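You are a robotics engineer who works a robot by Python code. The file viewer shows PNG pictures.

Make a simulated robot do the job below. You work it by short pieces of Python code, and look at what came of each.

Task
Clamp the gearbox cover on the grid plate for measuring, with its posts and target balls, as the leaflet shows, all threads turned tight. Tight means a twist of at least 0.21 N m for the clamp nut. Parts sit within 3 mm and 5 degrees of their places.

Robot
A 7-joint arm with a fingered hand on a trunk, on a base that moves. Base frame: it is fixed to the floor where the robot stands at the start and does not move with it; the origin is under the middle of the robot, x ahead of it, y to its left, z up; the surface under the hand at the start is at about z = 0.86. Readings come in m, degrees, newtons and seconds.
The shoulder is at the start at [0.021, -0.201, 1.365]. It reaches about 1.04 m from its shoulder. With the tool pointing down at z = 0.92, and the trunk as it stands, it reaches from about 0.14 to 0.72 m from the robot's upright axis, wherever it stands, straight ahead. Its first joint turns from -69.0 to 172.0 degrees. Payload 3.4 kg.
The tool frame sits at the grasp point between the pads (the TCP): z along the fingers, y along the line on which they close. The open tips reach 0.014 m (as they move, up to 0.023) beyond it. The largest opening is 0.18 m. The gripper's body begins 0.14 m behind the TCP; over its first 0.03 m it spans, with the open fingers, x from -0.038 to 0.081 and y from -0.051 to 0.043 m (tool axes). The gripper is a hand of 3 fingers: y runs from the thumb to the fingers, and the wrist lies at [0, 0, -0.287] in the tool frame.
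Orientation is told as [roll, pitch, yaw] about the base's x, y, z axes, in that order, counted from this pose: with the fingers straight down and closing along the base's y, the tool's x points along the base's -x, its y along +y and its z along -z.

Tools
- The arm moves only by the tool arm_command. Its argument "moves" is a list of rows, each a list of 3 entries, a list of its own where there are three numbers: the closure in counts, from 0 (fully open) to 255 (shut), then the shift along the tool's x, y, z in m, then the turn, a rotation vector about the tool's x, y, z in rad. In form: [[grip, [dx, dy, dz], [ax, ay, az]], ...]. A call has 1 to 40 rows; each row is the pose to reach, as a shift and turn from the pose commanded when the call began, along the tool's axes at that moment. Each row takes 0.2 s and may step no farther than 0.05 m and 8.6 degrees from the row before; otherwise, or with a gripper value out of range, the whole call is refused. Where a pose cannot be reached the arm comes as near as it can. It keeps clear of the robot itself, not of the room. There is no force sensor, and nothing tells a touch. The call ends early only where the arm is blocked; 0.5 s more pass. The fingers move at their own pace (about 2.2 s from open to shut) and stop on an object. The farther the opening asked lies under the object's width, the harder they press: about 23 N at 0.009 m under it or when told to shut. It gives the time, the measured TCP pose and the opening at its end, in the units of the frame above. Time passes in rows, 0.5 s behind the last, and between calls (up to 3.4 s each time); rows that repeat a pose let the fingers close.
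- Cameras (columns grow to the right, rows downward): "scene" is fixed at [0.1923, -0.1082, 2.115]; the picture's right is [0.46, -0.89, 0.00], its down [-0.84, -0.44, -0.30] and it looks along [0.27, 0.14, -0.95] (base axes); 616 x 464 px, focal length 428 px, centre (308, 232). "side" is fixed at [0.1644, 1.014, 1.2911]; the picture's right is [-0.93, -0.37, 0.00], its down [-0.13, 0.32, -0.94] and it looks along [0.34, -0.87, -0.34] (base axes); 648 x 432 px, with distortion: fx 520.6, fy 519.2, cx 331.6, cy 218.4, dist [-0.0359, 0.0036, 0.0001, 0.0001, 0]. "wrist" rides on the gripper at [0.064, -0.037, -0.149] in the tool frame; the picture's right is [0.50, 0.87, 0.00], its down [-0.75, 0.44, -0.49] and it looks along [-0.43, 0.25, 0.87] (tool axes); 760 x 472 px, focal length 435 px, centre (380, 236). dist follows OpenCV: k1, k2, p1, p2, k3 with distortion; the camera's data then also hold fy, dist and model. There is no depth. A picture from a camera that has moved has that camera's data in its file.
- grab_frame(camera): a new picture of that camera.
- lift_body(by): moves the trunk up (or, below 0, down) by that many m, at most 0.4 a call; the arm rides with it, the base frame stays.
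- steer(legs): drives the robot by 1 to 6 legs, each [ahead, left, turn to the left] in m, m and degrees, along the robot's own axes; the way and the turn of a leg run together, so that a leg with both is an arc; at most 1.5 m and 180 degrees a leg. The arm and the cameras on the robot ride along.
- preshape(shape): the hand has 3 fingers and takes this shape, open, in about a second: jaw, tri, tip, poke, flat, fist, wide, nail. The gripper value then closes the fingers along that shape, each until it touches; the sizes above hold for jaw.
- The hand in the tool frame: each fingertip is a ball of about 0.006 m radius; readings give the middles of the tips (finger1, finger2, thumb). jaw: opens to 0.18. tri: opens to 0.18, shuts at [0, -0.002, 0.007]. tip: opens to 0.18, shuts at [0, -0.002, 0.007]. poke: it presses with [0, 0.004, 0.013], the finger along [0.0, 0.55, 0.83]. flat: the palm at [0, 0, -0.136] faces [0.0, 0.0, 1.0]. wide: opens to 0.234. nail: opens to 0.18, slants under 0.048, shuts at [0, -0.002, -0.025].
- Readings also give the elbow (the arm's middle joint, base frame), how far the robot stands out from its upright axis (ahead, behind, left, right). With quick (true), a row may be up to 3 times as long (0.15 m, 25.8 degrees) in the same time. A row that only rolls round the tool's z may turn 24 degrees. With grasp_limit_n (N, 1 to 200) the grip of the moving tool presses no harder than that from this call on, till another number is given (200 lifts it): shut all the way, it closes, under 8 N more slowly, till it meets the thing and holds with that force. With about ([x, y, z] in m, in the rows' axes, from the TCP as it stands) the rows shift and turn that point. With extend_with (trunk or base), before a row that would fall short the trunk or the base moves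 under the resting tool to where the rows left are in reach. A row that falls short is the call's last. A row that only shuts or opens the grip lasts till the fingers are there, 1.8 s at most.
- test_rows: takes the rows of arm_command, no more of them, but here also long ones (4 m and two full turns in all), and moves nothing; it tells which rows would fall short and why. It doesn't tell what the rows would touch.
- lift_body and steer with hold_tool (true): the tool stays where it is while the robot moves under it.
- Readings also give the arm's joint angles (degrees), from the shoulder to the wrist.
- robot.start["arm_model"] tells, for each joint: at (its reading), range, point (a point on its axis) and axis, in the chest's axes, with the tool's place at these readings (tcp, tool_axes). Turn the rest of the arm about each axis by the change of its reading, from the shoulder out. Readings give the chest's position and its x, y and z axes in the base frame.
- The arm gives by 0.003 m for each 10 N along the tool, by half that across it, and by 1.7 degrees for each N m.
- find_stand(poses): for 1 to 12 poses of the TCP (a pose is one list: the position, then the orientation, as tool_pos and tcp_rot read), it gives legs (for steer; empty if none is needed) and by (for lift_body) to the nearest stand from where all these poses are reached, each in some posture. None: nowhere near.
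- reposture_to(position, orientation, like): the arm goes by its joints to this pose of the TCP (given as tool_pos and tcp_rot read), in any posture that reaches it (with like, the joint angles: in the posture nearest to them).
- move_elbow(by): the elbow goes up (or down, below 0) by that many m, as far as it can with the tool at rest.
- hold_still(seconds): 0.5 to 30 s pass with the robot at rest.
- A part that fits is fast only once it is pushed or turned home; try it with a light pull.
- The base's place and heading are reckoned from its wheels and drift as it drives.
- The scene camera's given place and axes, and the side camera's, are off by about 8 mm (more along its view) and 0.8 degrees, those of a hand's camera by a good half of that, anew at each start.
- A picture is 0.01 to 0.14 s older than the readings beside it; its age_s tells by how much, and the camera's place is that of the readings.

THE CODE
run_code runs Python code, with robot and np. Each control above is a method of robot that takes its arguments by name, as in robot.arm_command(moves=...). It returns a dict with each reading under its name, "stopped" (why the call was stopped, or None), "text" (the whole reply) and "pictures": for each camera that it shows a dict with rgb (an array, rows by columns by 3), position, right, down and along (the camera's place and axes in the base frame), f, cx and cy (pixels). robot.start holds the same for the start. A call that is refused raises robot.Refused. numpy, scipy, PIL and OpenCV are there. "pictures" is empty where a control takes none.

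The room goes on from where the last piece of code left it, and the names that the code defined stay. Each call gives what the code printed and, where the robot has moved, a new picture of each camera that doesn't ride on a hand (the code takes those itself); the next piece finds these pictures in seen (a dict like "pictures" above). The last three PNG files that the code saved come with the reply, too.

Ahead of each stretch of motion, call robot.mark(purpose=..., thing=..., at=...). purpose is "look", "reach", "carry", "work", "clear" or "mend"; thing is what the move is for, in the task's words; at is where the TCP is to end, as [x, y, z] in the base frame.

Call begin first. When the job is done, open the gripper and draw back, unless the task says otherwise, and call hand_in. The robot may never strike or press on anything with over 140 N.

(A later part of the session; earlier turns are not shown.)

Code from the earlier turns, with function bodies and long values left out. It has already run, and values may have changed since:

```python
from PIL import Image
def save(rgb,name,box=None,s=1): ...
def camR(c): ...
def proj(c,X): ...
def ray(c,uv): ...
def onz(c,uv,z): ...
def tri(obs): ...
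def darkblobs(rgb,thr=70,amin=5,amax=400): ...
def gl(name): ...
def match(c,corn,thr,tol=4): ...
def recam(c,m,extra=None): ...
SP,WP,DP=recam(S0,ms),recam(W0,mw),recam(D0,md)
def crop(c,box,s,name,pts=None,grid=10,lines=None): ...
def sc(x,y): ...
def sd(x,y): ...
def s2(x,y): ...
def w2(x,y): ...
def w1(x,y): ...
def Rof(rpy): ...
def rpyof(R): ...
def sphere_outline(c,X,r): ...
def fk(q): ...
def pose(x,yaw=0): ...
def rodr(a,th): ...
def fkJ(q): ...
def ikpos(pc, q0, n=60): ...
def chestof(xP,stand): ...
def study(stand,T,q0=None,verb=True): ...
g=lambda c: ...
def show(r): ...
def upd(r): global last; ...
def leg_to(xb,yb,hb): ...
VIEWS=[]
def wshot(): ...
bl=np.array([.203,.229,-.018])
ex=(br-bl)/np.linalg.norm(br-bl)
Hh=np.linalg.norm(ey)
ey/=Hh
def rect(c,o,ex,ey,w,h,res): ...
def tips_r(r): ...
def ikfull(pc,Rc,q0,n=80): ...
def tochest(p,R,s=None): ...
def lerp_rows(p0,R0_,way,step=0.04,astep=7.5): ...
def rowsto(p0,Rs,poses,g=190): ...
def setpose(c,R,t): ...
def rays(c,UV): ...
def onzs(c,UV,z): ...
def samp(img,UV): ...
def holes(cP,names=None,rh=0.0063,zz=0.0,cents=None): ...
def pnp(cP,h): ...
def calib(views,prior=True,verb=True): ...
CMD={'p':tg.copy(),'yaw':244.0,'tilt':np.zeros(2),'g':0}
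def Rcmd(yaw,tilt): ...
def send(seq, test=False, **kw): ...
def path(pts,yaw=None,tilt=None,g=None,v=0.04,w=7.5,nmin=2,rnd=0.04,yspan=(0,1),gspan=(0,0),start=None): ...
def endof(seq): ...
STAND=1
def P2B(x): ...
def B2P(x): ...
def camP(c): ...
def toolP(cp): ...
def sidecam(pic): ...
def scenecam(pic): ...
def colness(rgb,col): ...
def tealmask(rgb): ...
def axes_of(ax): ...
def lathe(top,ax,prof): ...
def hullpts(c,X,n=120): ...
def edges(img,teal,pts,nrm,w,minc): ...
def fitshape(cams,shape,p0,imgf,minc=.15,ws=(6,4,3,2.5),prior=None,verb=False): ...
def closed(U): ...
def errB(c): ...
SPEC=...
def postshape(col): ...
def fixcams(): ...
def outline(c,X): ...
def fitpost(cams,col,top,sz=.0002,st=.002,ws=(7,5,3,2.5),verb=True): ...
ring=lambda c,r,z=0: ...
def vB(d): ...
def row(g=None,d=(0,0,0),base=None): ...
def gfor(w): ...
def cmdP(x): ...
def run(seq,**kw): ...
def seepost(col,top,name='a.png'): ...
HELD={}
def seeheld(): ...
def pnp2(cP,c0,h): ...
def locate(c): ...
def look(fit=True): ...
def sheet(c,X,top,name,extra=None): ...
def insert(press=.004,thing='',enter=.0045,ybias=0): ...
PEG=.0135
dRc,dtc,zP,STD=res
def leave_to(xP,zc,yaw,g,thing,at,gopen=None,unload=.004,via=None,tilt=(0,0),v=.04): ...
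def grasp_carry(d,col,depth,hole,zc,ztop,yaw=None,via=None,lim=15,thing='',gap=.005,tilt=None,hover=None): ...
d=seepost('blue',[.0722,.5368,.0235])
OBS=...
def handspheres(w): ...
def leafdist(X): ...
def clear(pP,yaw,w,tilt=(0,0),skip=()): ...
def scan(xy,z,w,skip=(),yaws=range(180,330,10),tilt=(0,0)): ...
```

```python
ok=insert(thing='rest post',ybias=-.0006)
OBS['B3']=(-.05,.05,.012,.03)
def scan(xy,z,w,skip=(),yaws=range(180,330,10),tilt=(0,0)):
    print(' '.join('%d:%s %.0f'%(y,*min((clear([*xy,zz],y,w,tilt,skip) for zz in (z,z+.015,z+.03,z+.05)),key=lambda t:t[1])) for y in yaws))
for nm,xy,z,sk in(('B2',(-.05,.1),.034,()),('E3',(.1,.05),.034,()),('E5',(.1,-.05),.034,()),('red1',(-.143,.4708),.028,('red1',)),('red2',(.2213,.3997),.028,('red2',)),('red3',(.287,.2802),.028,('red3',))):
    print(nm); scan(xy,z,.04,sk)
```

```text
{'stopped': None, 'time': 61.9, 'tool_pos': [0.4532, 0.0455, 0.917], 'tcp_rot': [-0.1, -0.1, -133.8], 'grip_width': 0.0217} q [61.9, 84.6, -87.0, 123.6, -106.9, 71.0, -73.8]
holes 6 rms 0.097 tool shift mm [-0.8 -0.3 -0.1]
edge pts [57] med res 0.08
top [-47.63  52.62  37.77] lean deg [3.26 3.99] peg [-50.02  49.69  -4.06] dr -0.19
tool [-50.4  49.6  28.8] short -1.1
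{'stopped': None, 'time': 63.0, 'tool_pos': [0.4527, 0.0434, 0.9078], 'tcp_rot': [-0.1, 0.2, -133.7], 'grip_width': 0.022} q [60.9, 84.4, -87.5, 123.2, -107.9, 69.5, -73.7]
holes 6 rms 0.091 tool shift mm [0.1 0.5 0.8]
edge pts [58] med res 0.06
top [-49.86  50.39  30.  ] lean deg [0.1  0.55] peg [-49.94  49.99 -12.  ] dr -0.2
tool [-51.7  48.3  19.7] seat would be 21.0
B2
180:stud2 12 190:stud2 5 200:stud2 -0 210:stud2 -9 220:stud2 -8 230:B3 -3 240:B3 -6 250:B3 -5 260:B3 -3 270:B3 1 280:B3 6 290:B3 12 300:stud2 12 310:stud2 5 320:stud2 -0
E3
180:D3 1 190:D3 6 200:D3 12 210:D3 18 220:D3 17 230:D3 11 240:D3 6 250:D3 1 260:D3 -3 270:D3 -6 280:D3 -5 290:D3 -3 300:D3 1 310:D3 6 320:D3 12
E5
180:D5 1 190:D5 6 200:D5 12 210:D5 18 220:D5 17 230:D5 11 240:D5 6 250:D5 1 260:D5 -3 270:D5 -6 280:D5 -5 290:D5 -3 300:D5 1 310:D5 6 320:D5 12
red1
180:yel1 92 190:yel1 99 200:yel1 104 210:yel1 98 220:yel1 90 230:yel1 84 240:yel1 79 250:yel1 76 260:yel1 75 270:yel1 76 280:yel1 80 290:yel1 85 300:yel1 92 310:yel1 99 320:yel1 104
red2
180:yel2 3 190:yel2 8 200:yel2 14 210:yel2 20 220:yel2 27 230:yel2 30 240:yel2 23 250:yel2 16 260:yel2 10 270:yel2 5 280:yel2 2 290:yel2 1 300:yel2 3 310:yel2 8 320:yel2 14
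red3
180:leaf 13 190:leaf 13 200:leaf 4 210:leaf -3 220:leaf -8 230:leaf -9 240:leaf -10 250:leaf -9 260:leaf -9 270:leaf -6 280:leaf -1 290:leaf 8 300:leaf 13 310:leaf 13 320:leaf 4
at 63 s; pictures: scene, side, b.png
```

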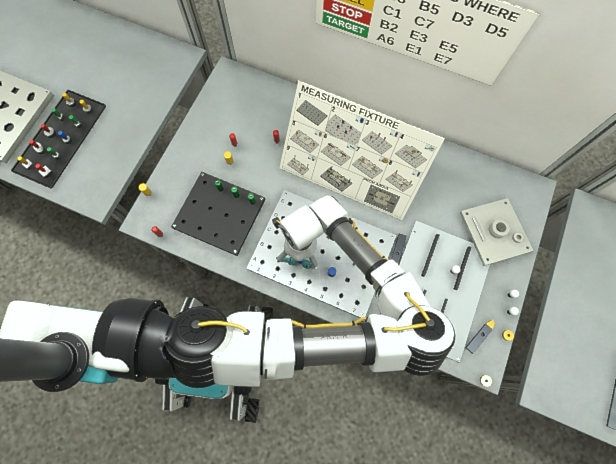

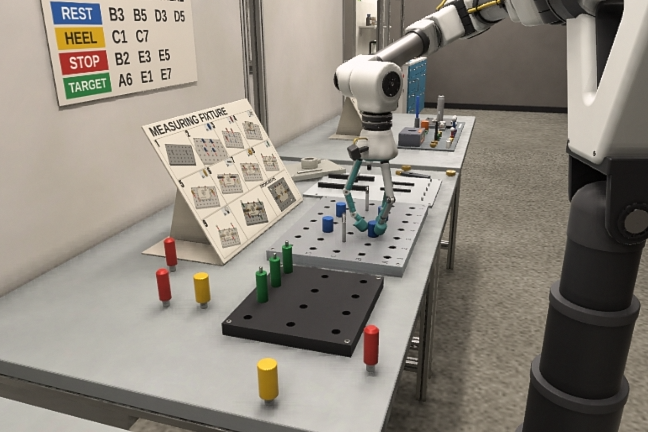

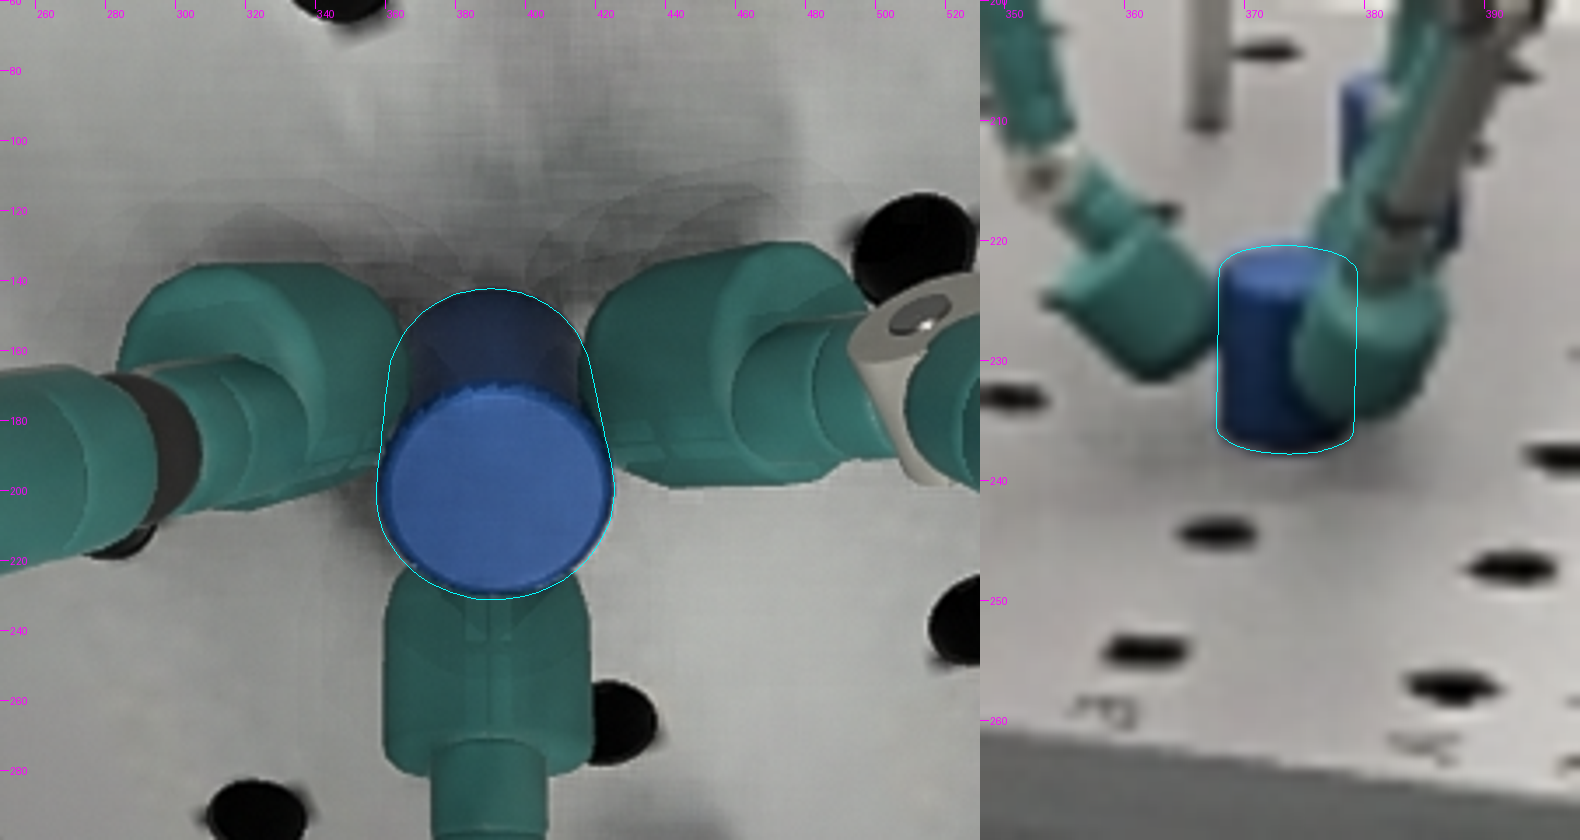

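```python
GC=np.array([.0017,.0007,0])
def chk(seq,w,skip=(),held=None):
    worst=('',999,-1); prev=(CMD['g'],CMD['p'],CMD['yaw'],CMD['tilt'])
    for i,s in enumerate(seq):
        for f in(.34,.67,1):
            p=B2P(prev[1]+(s[1]-prev[1])*f); y=prev[2]+(s[2]-prev[2])*f
            k,dd=clear(p,y,w,s[3],skip)
            if held:
                for n,(x,yy,r,h) in OBS.items():
                    if n in skip: continue
                    d2=np.hypot(max(np.hypot(p[0]-x,p[1]-yy)-r-held[0],0),max(p[2]-held[1]-h,0))*1e3
                    if d2<dd: k,dd='held/'+n,d2
            if dd<worst[1]: worst=(k,round(float(dd),1),i)
        prev=s
    return worst
def leave_to(xP,zc,yaw,g,thing,at,gopen=None,unload=.003,via=None,tilt=(0,0),v=.04,skip=(),w=.046,yspan=(.2,.8),gspan=(.3,.3),minc=4):
    a=CMD['p'].copy(); a[2]=cmdP([0,0,zc])[2]; b=cmdP([xP[0],xP[1],max(zc,xP[2])])
    pts=[a]+[cmdP(v) for v in (via or [])]+([b] if xP[2]<zc-.003 else [])+[cmdP(xP)]
    pre=([row(d=(0,0,unload))] if unload else [])+[(gopen or g,*row(d=(0,0,unload))[1:])]
    seq=path(pts,yaw=yaw,tilt=tilt,g=g,yspan=yspan,gspan=gspan,v=v,rnd=.035,start=endof(pre))
    c=chk(seq,w,skip); print('clearance',c,len(seq))
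    if c[1]<minc: raise RuntimeError('too close')
    robot.mark(purpose='clear',thing=thing[0],at=(CMD['p']+[0,0,.05]).round(3).tolist())
    run(pre)
    robot.mark(purpose='reach',thing=thing[1],at=P2B(at).round(3).tolist())
    return run(seq)
def grasp_carry(d,col,depth,hole,zc,ztop,yaw=None,via=None,lim=15,thing='',gap=.004,tilt=None,name=None,yspan=(.15,.8),minc=4,zlift=None):
    if name: OBS.pop(name,None)
    tgt=CMD['p']+vB([d[0],d[1],d[2]-depth]); l=vB([d[0],d[1],0]); dz=d[2]-depth
    seq=[(CMD['g'],CMD['p']+l*f+[0,0,dz*k],CMD['yaw'],CMD['tilt']) for f,k in((.8,.35),(1,.8),(1,1))]; seq+=[(255,*seq[-1][1:])]
    zseat=SPEC[col]['h']-depth; h=gl(hole)
    def plan(o,start=None):
        a=np.array((start or CMD)['p']).copy(); a[2]=cmdP([0,0,zlift or zc])[2]
        return path([a]+[cmdP(v) for v in (via or [])]+[cmdP(h+[0,0,zc])+o,cmdP(h+[0,0,zseat+PEG+gap])+o],yaw=yaw,tilt=tilt,yspan=yspan,start=start,rnd=.035)
    c=chk(seq+plan(np.zeros(3),endof(seq)),2*SPEC[col]['r'],held=(SPEC[col]['r'],zseat+PEG)); print('clearance',c)
    if c[1]<minc: raise RuntimeError('too close')
    r=run(seq,grasp_limit_n=lim); w=r['grip_width']
    if not (2*SPEC[col]['r']-.006<w<2*SPEC[col]['r']+.002): raise RuntimeError('width %s'%w)
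    c=look(); pt_,Rt_=toolP(c['P'])
    depth=ztop-pt_[2] if len(c['h'])>=4 else (ztop-pt_[2]+depth)/2
    p,ax,peg=fitpost([c['P']],col,pt_+Rt_@(GC+[0,0,-depth])); peg=p[:3]-ax*(SPEC[col]['h']+PEG)
    pin=Rt_.T@(peg-pt_); print('depth',round(depth*1e3,1),'peg in tool',(pin*1e3).round(1))
    HELD.update(col=col,depth=depth,hole=hole); zseat=SPEC[col]['h']-depth
    robot.mark(purpose='carry',thing=thing+' to '+hole,at=P2B(h+[0,0,zseat]).round(3).tolist())
    Rn=Rcmd(CMD['yaw'] if yaw is None else yaw,CMD['tilt'] if tilt is None else tilt); o=-(Rn@pin); o[2]=0
    run(plan(o))
    return seeheld()
leave_to([-.143,.4708,.044],.098,205,196,('rest post in B3','stop post (red)'),[-.143,.4708,.033],gopen=192,skip=('B3','red1'))
d=seepost('red',[-.143,.4708,.0455])
```

```text
clearance ('stud2', 26.9, 0) 18
{'stopped': None, 'time': 64.5, 'tool_pos': [0.4536, 0.044, 0.9071], 'tcp_rot': [-0.2, 0.1, -133.9], 'grip_width': 0.0424} q [60.9, 84.2, -87.5, 123.2, -108.1, 69.6, -73.4]
{'stopped': None, 'time': 68.6, 'tool_pos': [0.327, 0.4583, 0.9321], 'tcp_rot': [0.2, -0.3, -155.0], 'grip_width': 0.0413} q [67.6, 13.5, -88.2, 105.3, -112.0, 92.5, -3.5]
no holes
edge pts [120] med res 0.14
top [-142.74  467.64   45.5 ] lean deg [-0.34 -0.98] peg [-142.36  468.74  -18.49] dr -0.63
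tool [-143.5  469.5   44.3] post top - tool [-1.04 -1.8   1.19]
at 69 s; pictures: scene, side, a.png
```

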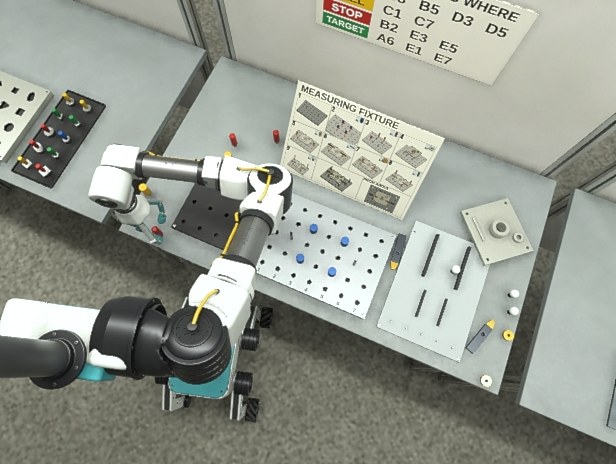

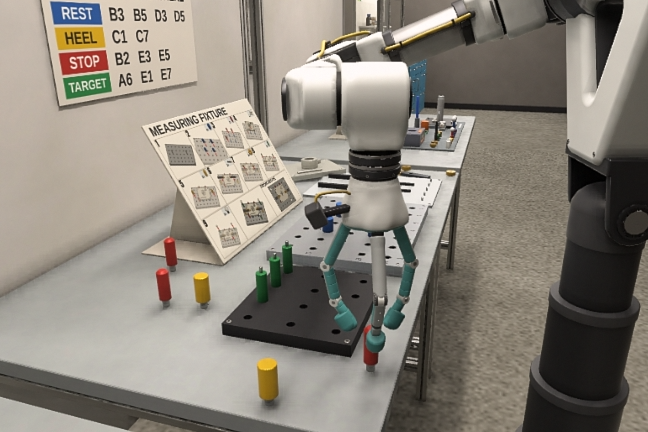

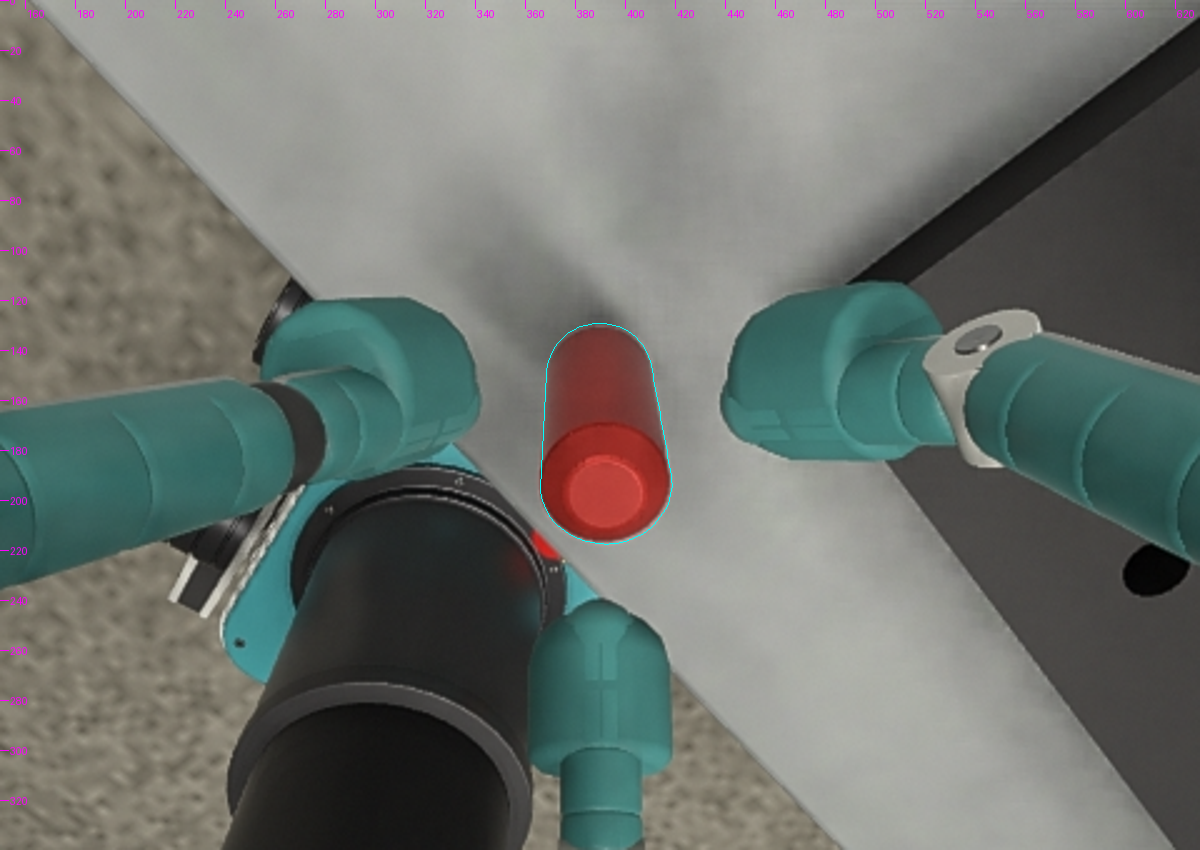

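```python
c=VIEWS[-1]
for zs in(-.006,-.007):
    sh=lambda p:lathe(np.array([p[0],p[1],zs+p[3]]),[0,0,1],[(0,p[2]-.004),(.004,p[2]),(p[3],p[2])])
    print((fitshape([c['P']],sh,[-.143,.468,.0095,.052],lambda a:colness(a,'red'),verb=True)*1e3).round(2))
def luma_edges_overlay():
    ims=[]
    for k,xy in(('red1',(-.143,.4708)),('red2',(.2213,.3997)),('red3',(.287,.2802))):
        X=lathe(np.array([*xy,.0455]),[0,0,1],[(0,.0056),(.004,.0096),(.052,.0096)]); Xp=lathe(np.array([*xy,-.0065]),[0,0,1],[(0,.006),(.0135,.006)])
        u=proj(DP,[*xy,.02])[0].astype(int); ims.append(crop(DP,(u[0]-16,u[1]-30,u[0]+16,u[1]+34),14,None,lines=[outline(DP,X),outline(DP,Xp)]))
    im=Image.new('RGB',(sum(i.width for i in ims),ims[0].height)); x=0
    for i in ims: im.paste(i,(x,0)); x+=i.width
    im.save('a.png')
luma_edges_overlay()
```

```text
edge pts [120] med res 0.07
[-142.44  468.46    9.52   52.53]
edge pts [120] med res 0.07
[-142.65  468.18    9.57   52.78]
at 69 s; pictures: a.png
```

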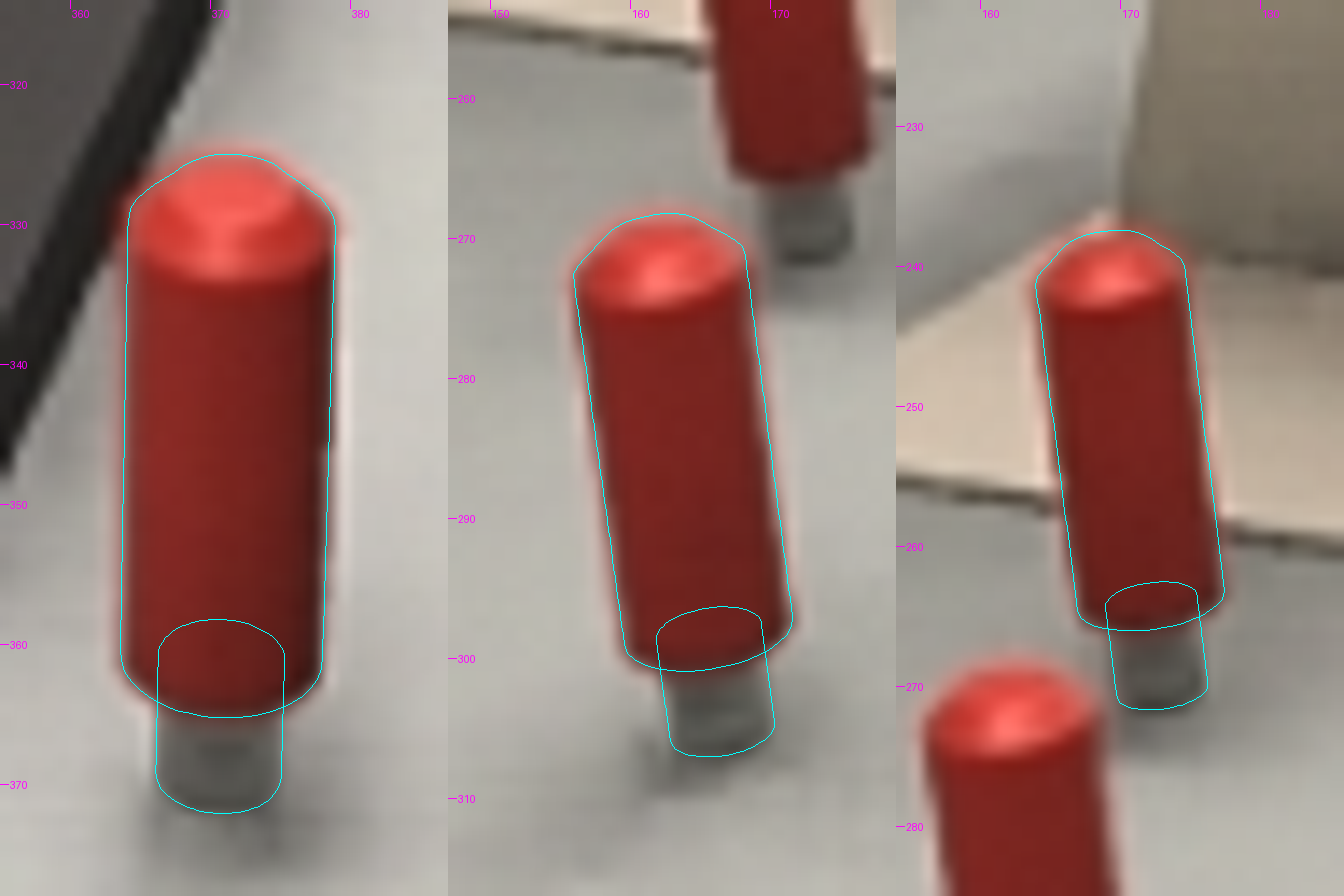

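```python
SPEC['red']=dict(r=.0098,h=.0527,ch=.0042)
d=seepost('red',[-.143,.468,.046])
off=grasp_carry(d,'red',.012,'B2',.085,.046,yaw=177,thing='stop post',name='red1',via=[[-.075,.16,.088]],zlift=.075)
```

```text
no holes
edge pts [120] med res 0.12
top [-142.74  468.01   46.  ] lean deg [-0.24 -0.41] peg [-142.46  468.47  -18.7 ] dr -0.35
tool [-143.5  469.5   44.3] post top - tool [-1.03 -1.43  1.69]
clearance ('stud2', 16.1, 18)
{'stopped': None, 'time': 71.0, 'tool_pos': [0.3266, 0.4564, 0.9213], 'tcp_rot': [0.2, -0.2, -155.0], 'grip_width': 0.0171} q [66.9, 13.8, -88.9, 105.1, -112.9, 91.7, -3.7]
no holes
edge pts [58] med res 0.05
top [-139.68  467.58   45.43] lean deg [ 2.38 -2.94] peg [-142.37  470.9   -19.13] dr -0.07
depth 12.6 peg in tool [ 1.2 -1.5 53.5]
{'stopped': None, 'time': 74.5, 'tool_pos': [0.446, 0.0949, 0.9463], 'tcp_rot': [0.0, -0.1, 177.0], 'grip_width': 0.017} q [61.7, 78.2, -80.8, 127.0, -106.2, 78.9, -16.4]
holes 7 rms 0.094 tool shift mm [ 0.1  1.6 -0.4]
edge pts [57] med res 0.09
top [-50.91  97.76  71.72] lean deg [ 0.59 -2.98] peg [-51.58 101.12   7.12] dr -0.1
tool [-53.4 100.4  59.2] top in tool [  2.82   2.3  -12.57] hole-peg [ 1.6  -1.2  -5.62]
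at 75 s; pictures: scene, side, a.png
```

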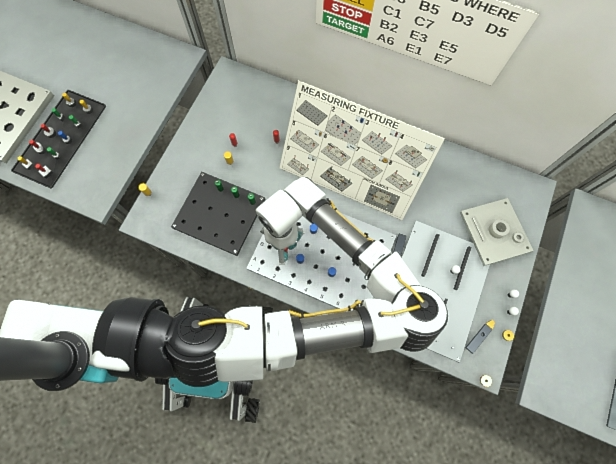

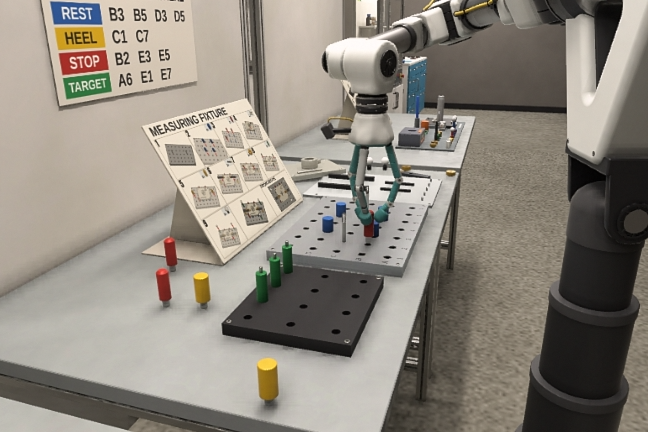

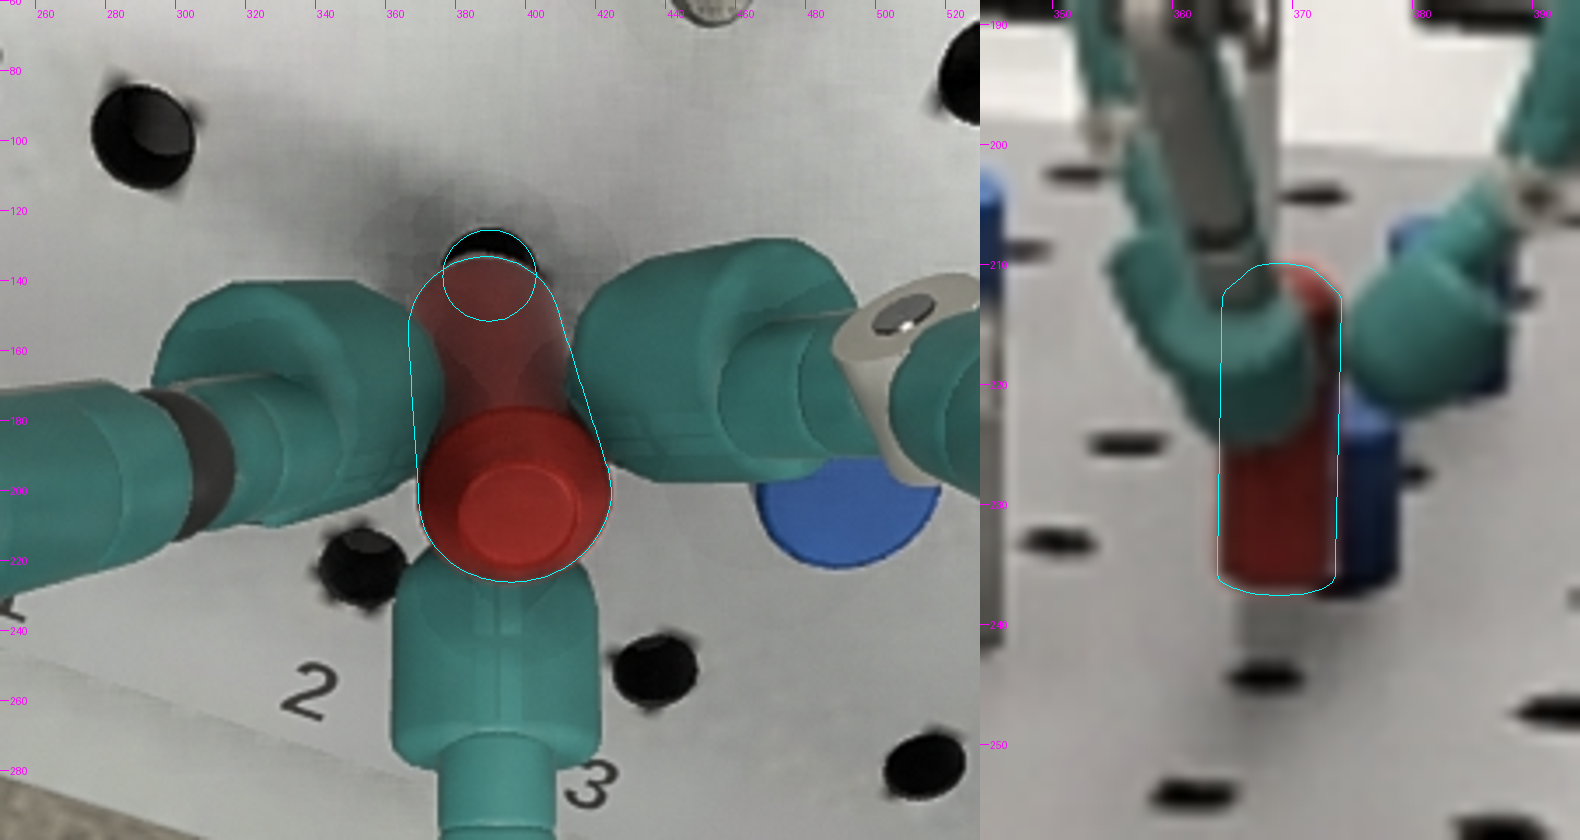

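```python
HELD['off'][0]=.0012
ok=insert(thing='stop post',ybias=-.0003)
```

```text
{'stopped': None, 'time': 75.8, 'tool_pos': [0.45, 0.0933, 0.9368], 'tcp_rot': [0.0, -0.2, 177.0], 'grip_width': 0.0173} q [60.7, 77.8, -81.3, 125.7, -107.0, 77.7, -17.1]
holes 6 rms 0.078 tool shift mm [-0.5  1.5 -0.8]
edge pts [55] med res 0.07
top [-47.92  96.21  60.76] lean deg [ 1.86 -3.41] peg [-50.02 100.06  -3.79] dr -0.14
tool [-50.3  98.9  48.2] short -0.8
{'stopped': None, 'time': 76.7, 'tool_pos': [0.4465, 0.094, 0.9265], 'tcp_rot': [0.0, 0.0, 177.0], 'grip_width': 0.0173} q [59.8, 77.2, -81.7, 125.4, -108.3, 76.7, -16.6]
holes 7 rms 0.086 tool shift mm [-0.2  1.6 -0.5]
edge pts [57] med res 0.07
top [-49.73  99.75  52.7 ] lean deg [ 0.19 -0.16] peg [-49.94  99.93 -12.  ] dr -0.15
tool [-52.1 100.7  38.7] seat would be 40.1
at 77 s; pictures: scene, side, b.png
```

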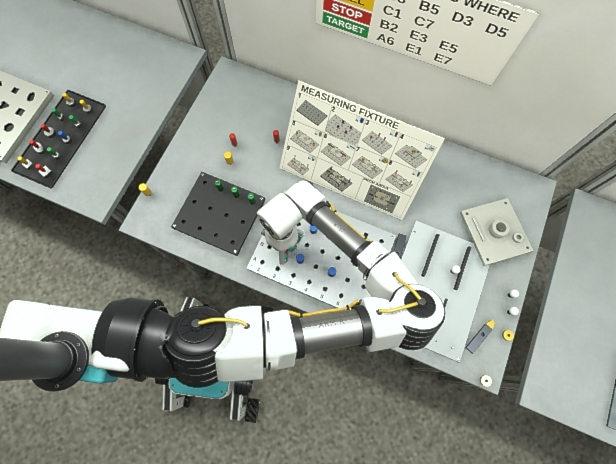

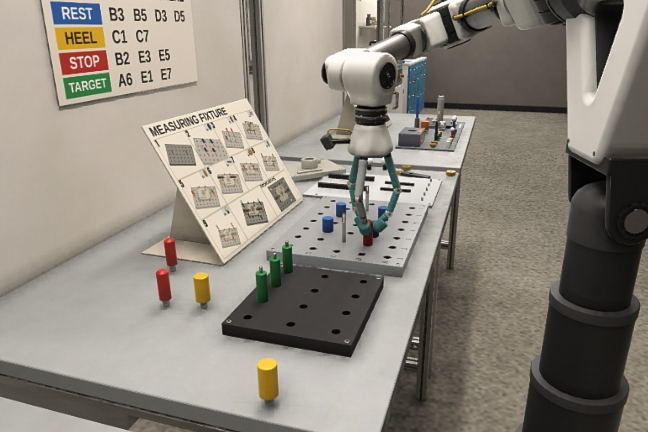

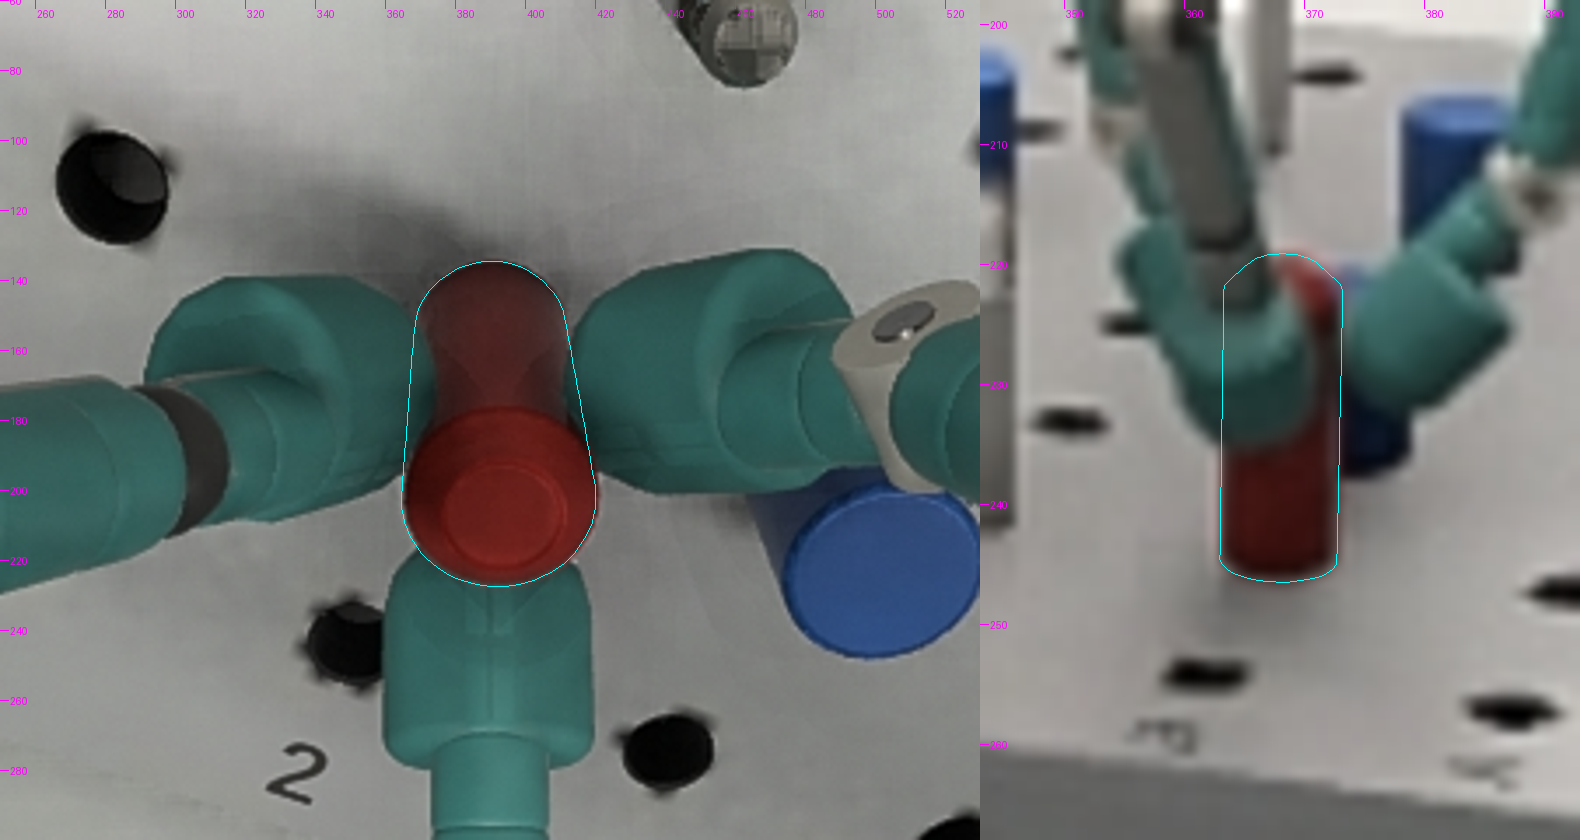

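```python
OBS['B2']=(-.05,.1,.01,.053); GC=np.array([.0021,.0009,0])
Rg=rodr([0,0,1],STD[STAND][2]).T@Rcmd(225,(0,0)); o=-(Rg@GC)
leave_to([.2213+o[0],.3997+o[1],.044],.098,225,196,('stop post in B2','stop post (red)'),[.2213,.3997,.033],gopen=200,skip=('B2','red2'),w=.04,yspan=(.3,.8))
d=seepost('red',[.2213,.3997,.046])
```

```text
clearance ('stud2', 14.7, 0) 17
{'stopped': None, 'time': 78.2, 'tool_pos': [0.4483, 0.0962, 0.9265], 'tcp_rot': [0.0, -0.1, 177.0], 'grip_width': 0.0394} q [59.8, 77.2, -81.7, 125.3, -108.3, 76.8, -16.6]
{'stopped': None, 'time': 82.2, 'tool_pos': [0.6957, 0.4158, 0.9332], 'tcp_rot': [-0.1, -0.1, -135.1], 'grip_width': 0.0432} q [75.9, 19.0, -83.0, 52.4, -102.2, 83.5, -81.0]
no holes
edge pts [120] med res 0.16
top [221.2  399.19  46.  ] lean deg [-0.14 -0.68] peg [221.35 399.96 -18.7 ] dr -0.54
tool [220.5 399.5  44.8] post top - tool [-1.52 -0.94  1.23]
at 82 s; pictures: scene, side, a.png
```

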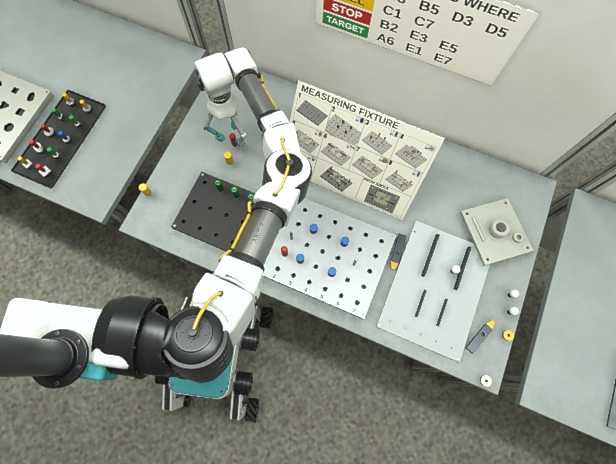

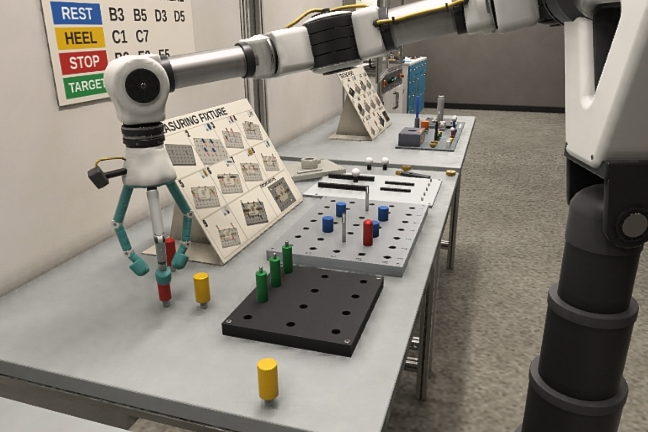

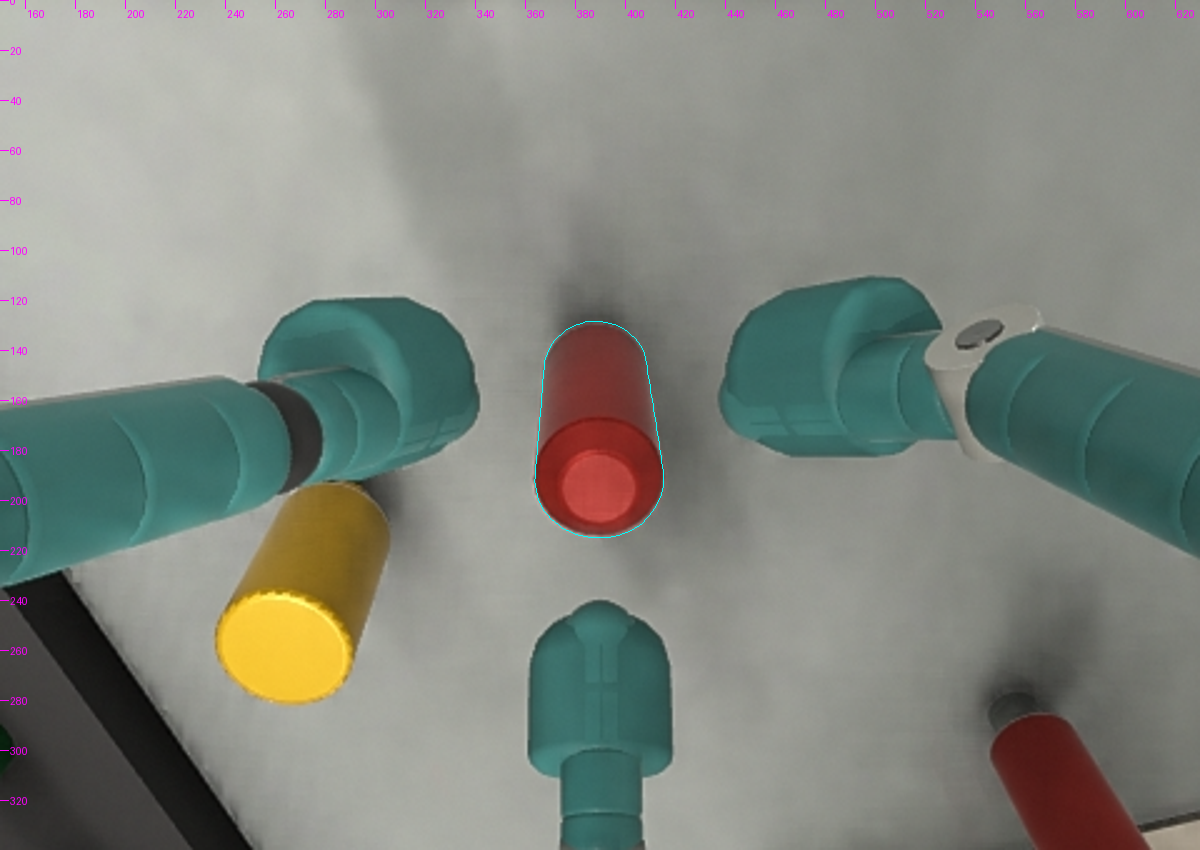

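```python
d[1]-=.0003
off=grasp_carry(d,'red',.012,'E5',.095,.046,yaw=216,thing='stop post',name='red2')
```

```text
clearance ('yel2', 27.0, 2)
{'stopped': None, 'time': 84.7, 'tool_pos': [0.6928, 0.4122, 0.9216], 'tcp_rot': [-0.2, -0.1, -135.1], 'grip_width': 0.0188} q [75.0, 19.3, -83.3, 52.7, -102.5, 82.6, -80.9]
no holes
edge pts [60] med res 0.06
top [220.56 396.55  46.75] lean deg [ 1.14 -2.41] peg [219.28 399.27 -17.88] dr -0.07
depth 11.2 peg in tool [ 2.7 -0.9 54.9]
{'stopped': None, 'time': 88.9, 'tool_pos': [0.6084, -0.0441, 0.9465], 'tcp_rot': [-0.4, -0.2, -144.1], 'grip_width': 0.0193} q [65.4, 83.2, -80.5, 95.7, -94.6, 75.3, -92.6]
holes 10 rms 0.092 tool shift mm [-1.3  0.3 -0.3]
edge pts [58] med res 0.07
top [ 99.57 -51.53  70.11] lean deg [ 0.48 -2.24] peg [ 99.03 -49.     5.46] dr -0.14
tool [ 97.2 -51.1  58.9] top in tool [  1.8    1.57 -11.24] hole-peg [ 0.98 -1.06 -3.96]
at 89 s; pictures: scene, side, a.png
```

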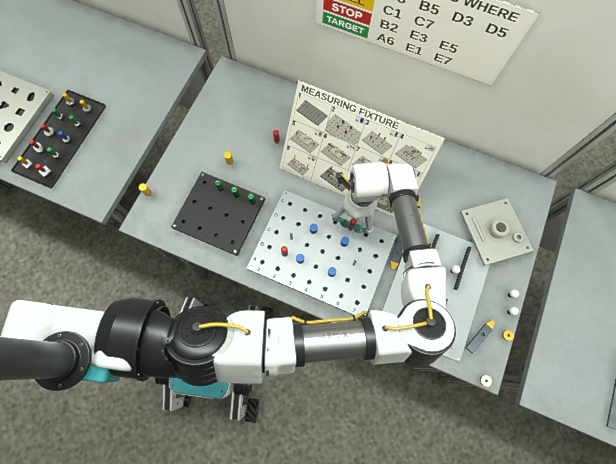

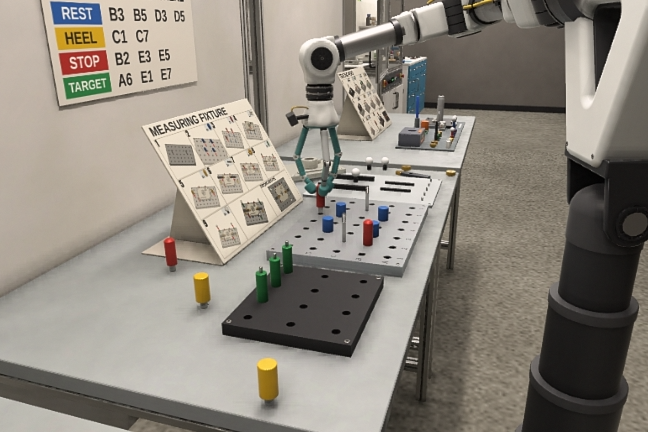

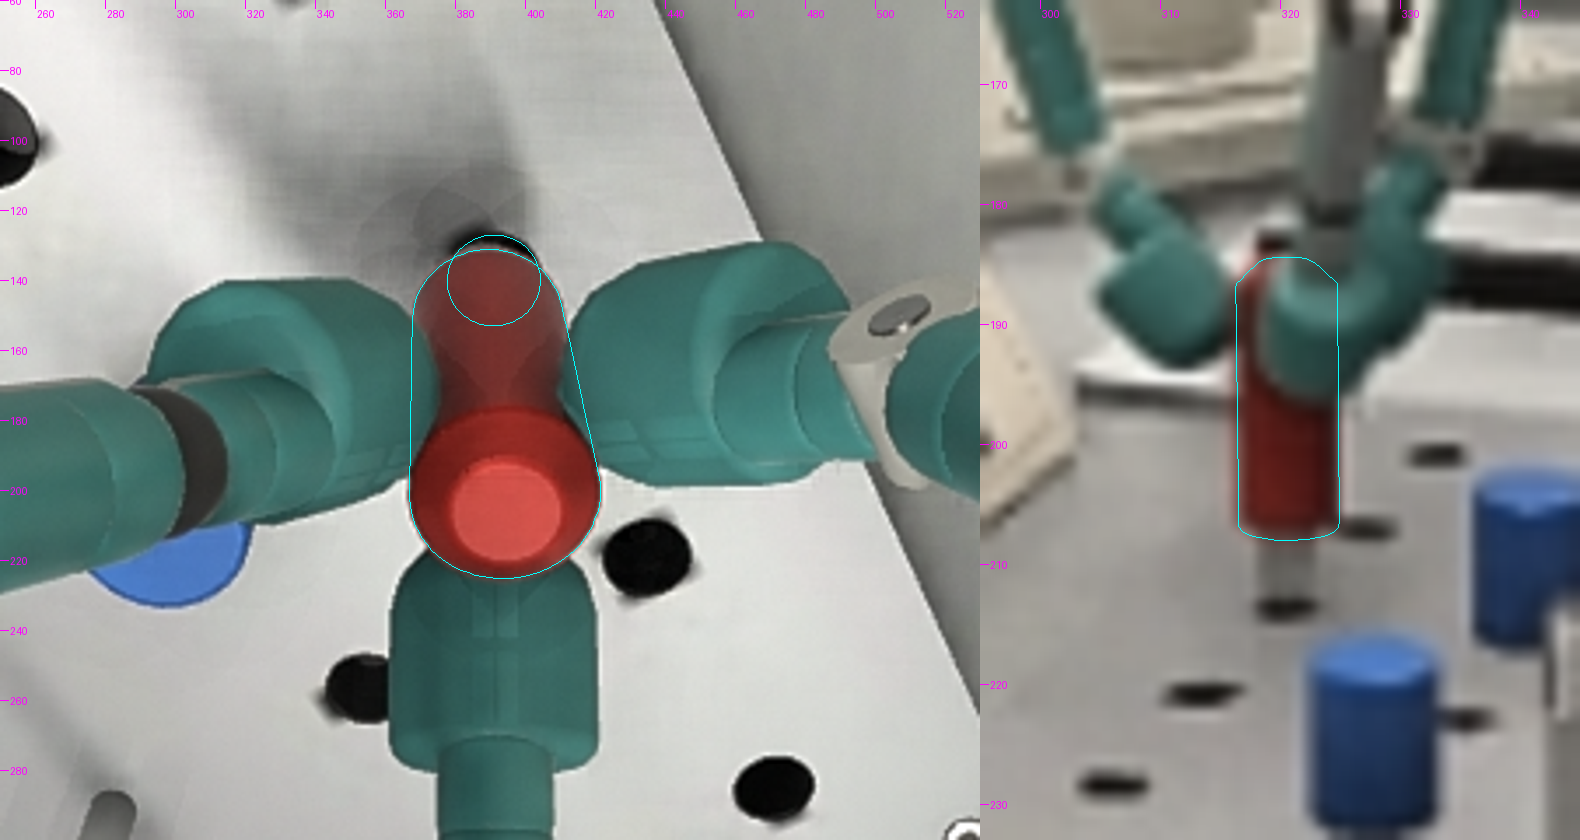

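```python
HELD['depth']=.012; off=seeheld(); HELD['off'][0]-=.0003
ok=insert(thing='stop post',ybias=-.0002)
```

```text
holes 10 rms 0.124 tool shift mm [-1.3  0.2 -0.3]
edge pts [57] med res 0.07
top [ 99.73 -51.19  70.88] lean deg [ 0.48 -2.15] peg [ 99.19 -48.76   6.23] dr -0.2
tool [ 97.2 -51.1  58.9] top in tool [  2.12   1.36 -12.  ] hole-peg [ 0.82 -1.29 -4.73]
{'stopped': None, 'time': 89.9, 'tool_pos': [0.6092, -0.0444, 0.9386], 'tcp_rot': [-0.4, -0.2, -144.1], 'grip_width': 0.0193} q [64.6, 82.7, -80.9, 94.9, -94.8, 74.3, -92.8]
holes 9 rms 0.122 tool shift mm [-0.1  1.3 -0. ]
edge pts [57] med res 0.05
top [101.06 -52.16  61.8 ] lean deg [ 0.87 -2.12] peg [100.09 -49.77  -2.85] dr -0.19
tool [ 98.4 -52.1  49.8] short 0.1
{'stopped': None, 'time': 90.9, 'tool_pos': [0.6094, -0.0436, 0.9286], 'tcp_rot': [-0.3, -0.1, -144.1], 'grip_width': 0.0193} q [65.2, 82.0, -83.3, 94.2, -95.1, 72.4, -92.6]
holes 9 rms 0.076 tool shift mm [ 0.1 -0.2 -0.3]
edge pts [56] med res 0.04
top [100.61 -49.85  52.7 ] lean deg [ 0.44 -0.07] peg [100.11 -49.77 -12.  ] dr -0.2
tool [ 98.2 -50.4  40. ] seat would be 40.7
at 91 s; pictures: scene, side, a.png, b.png
```

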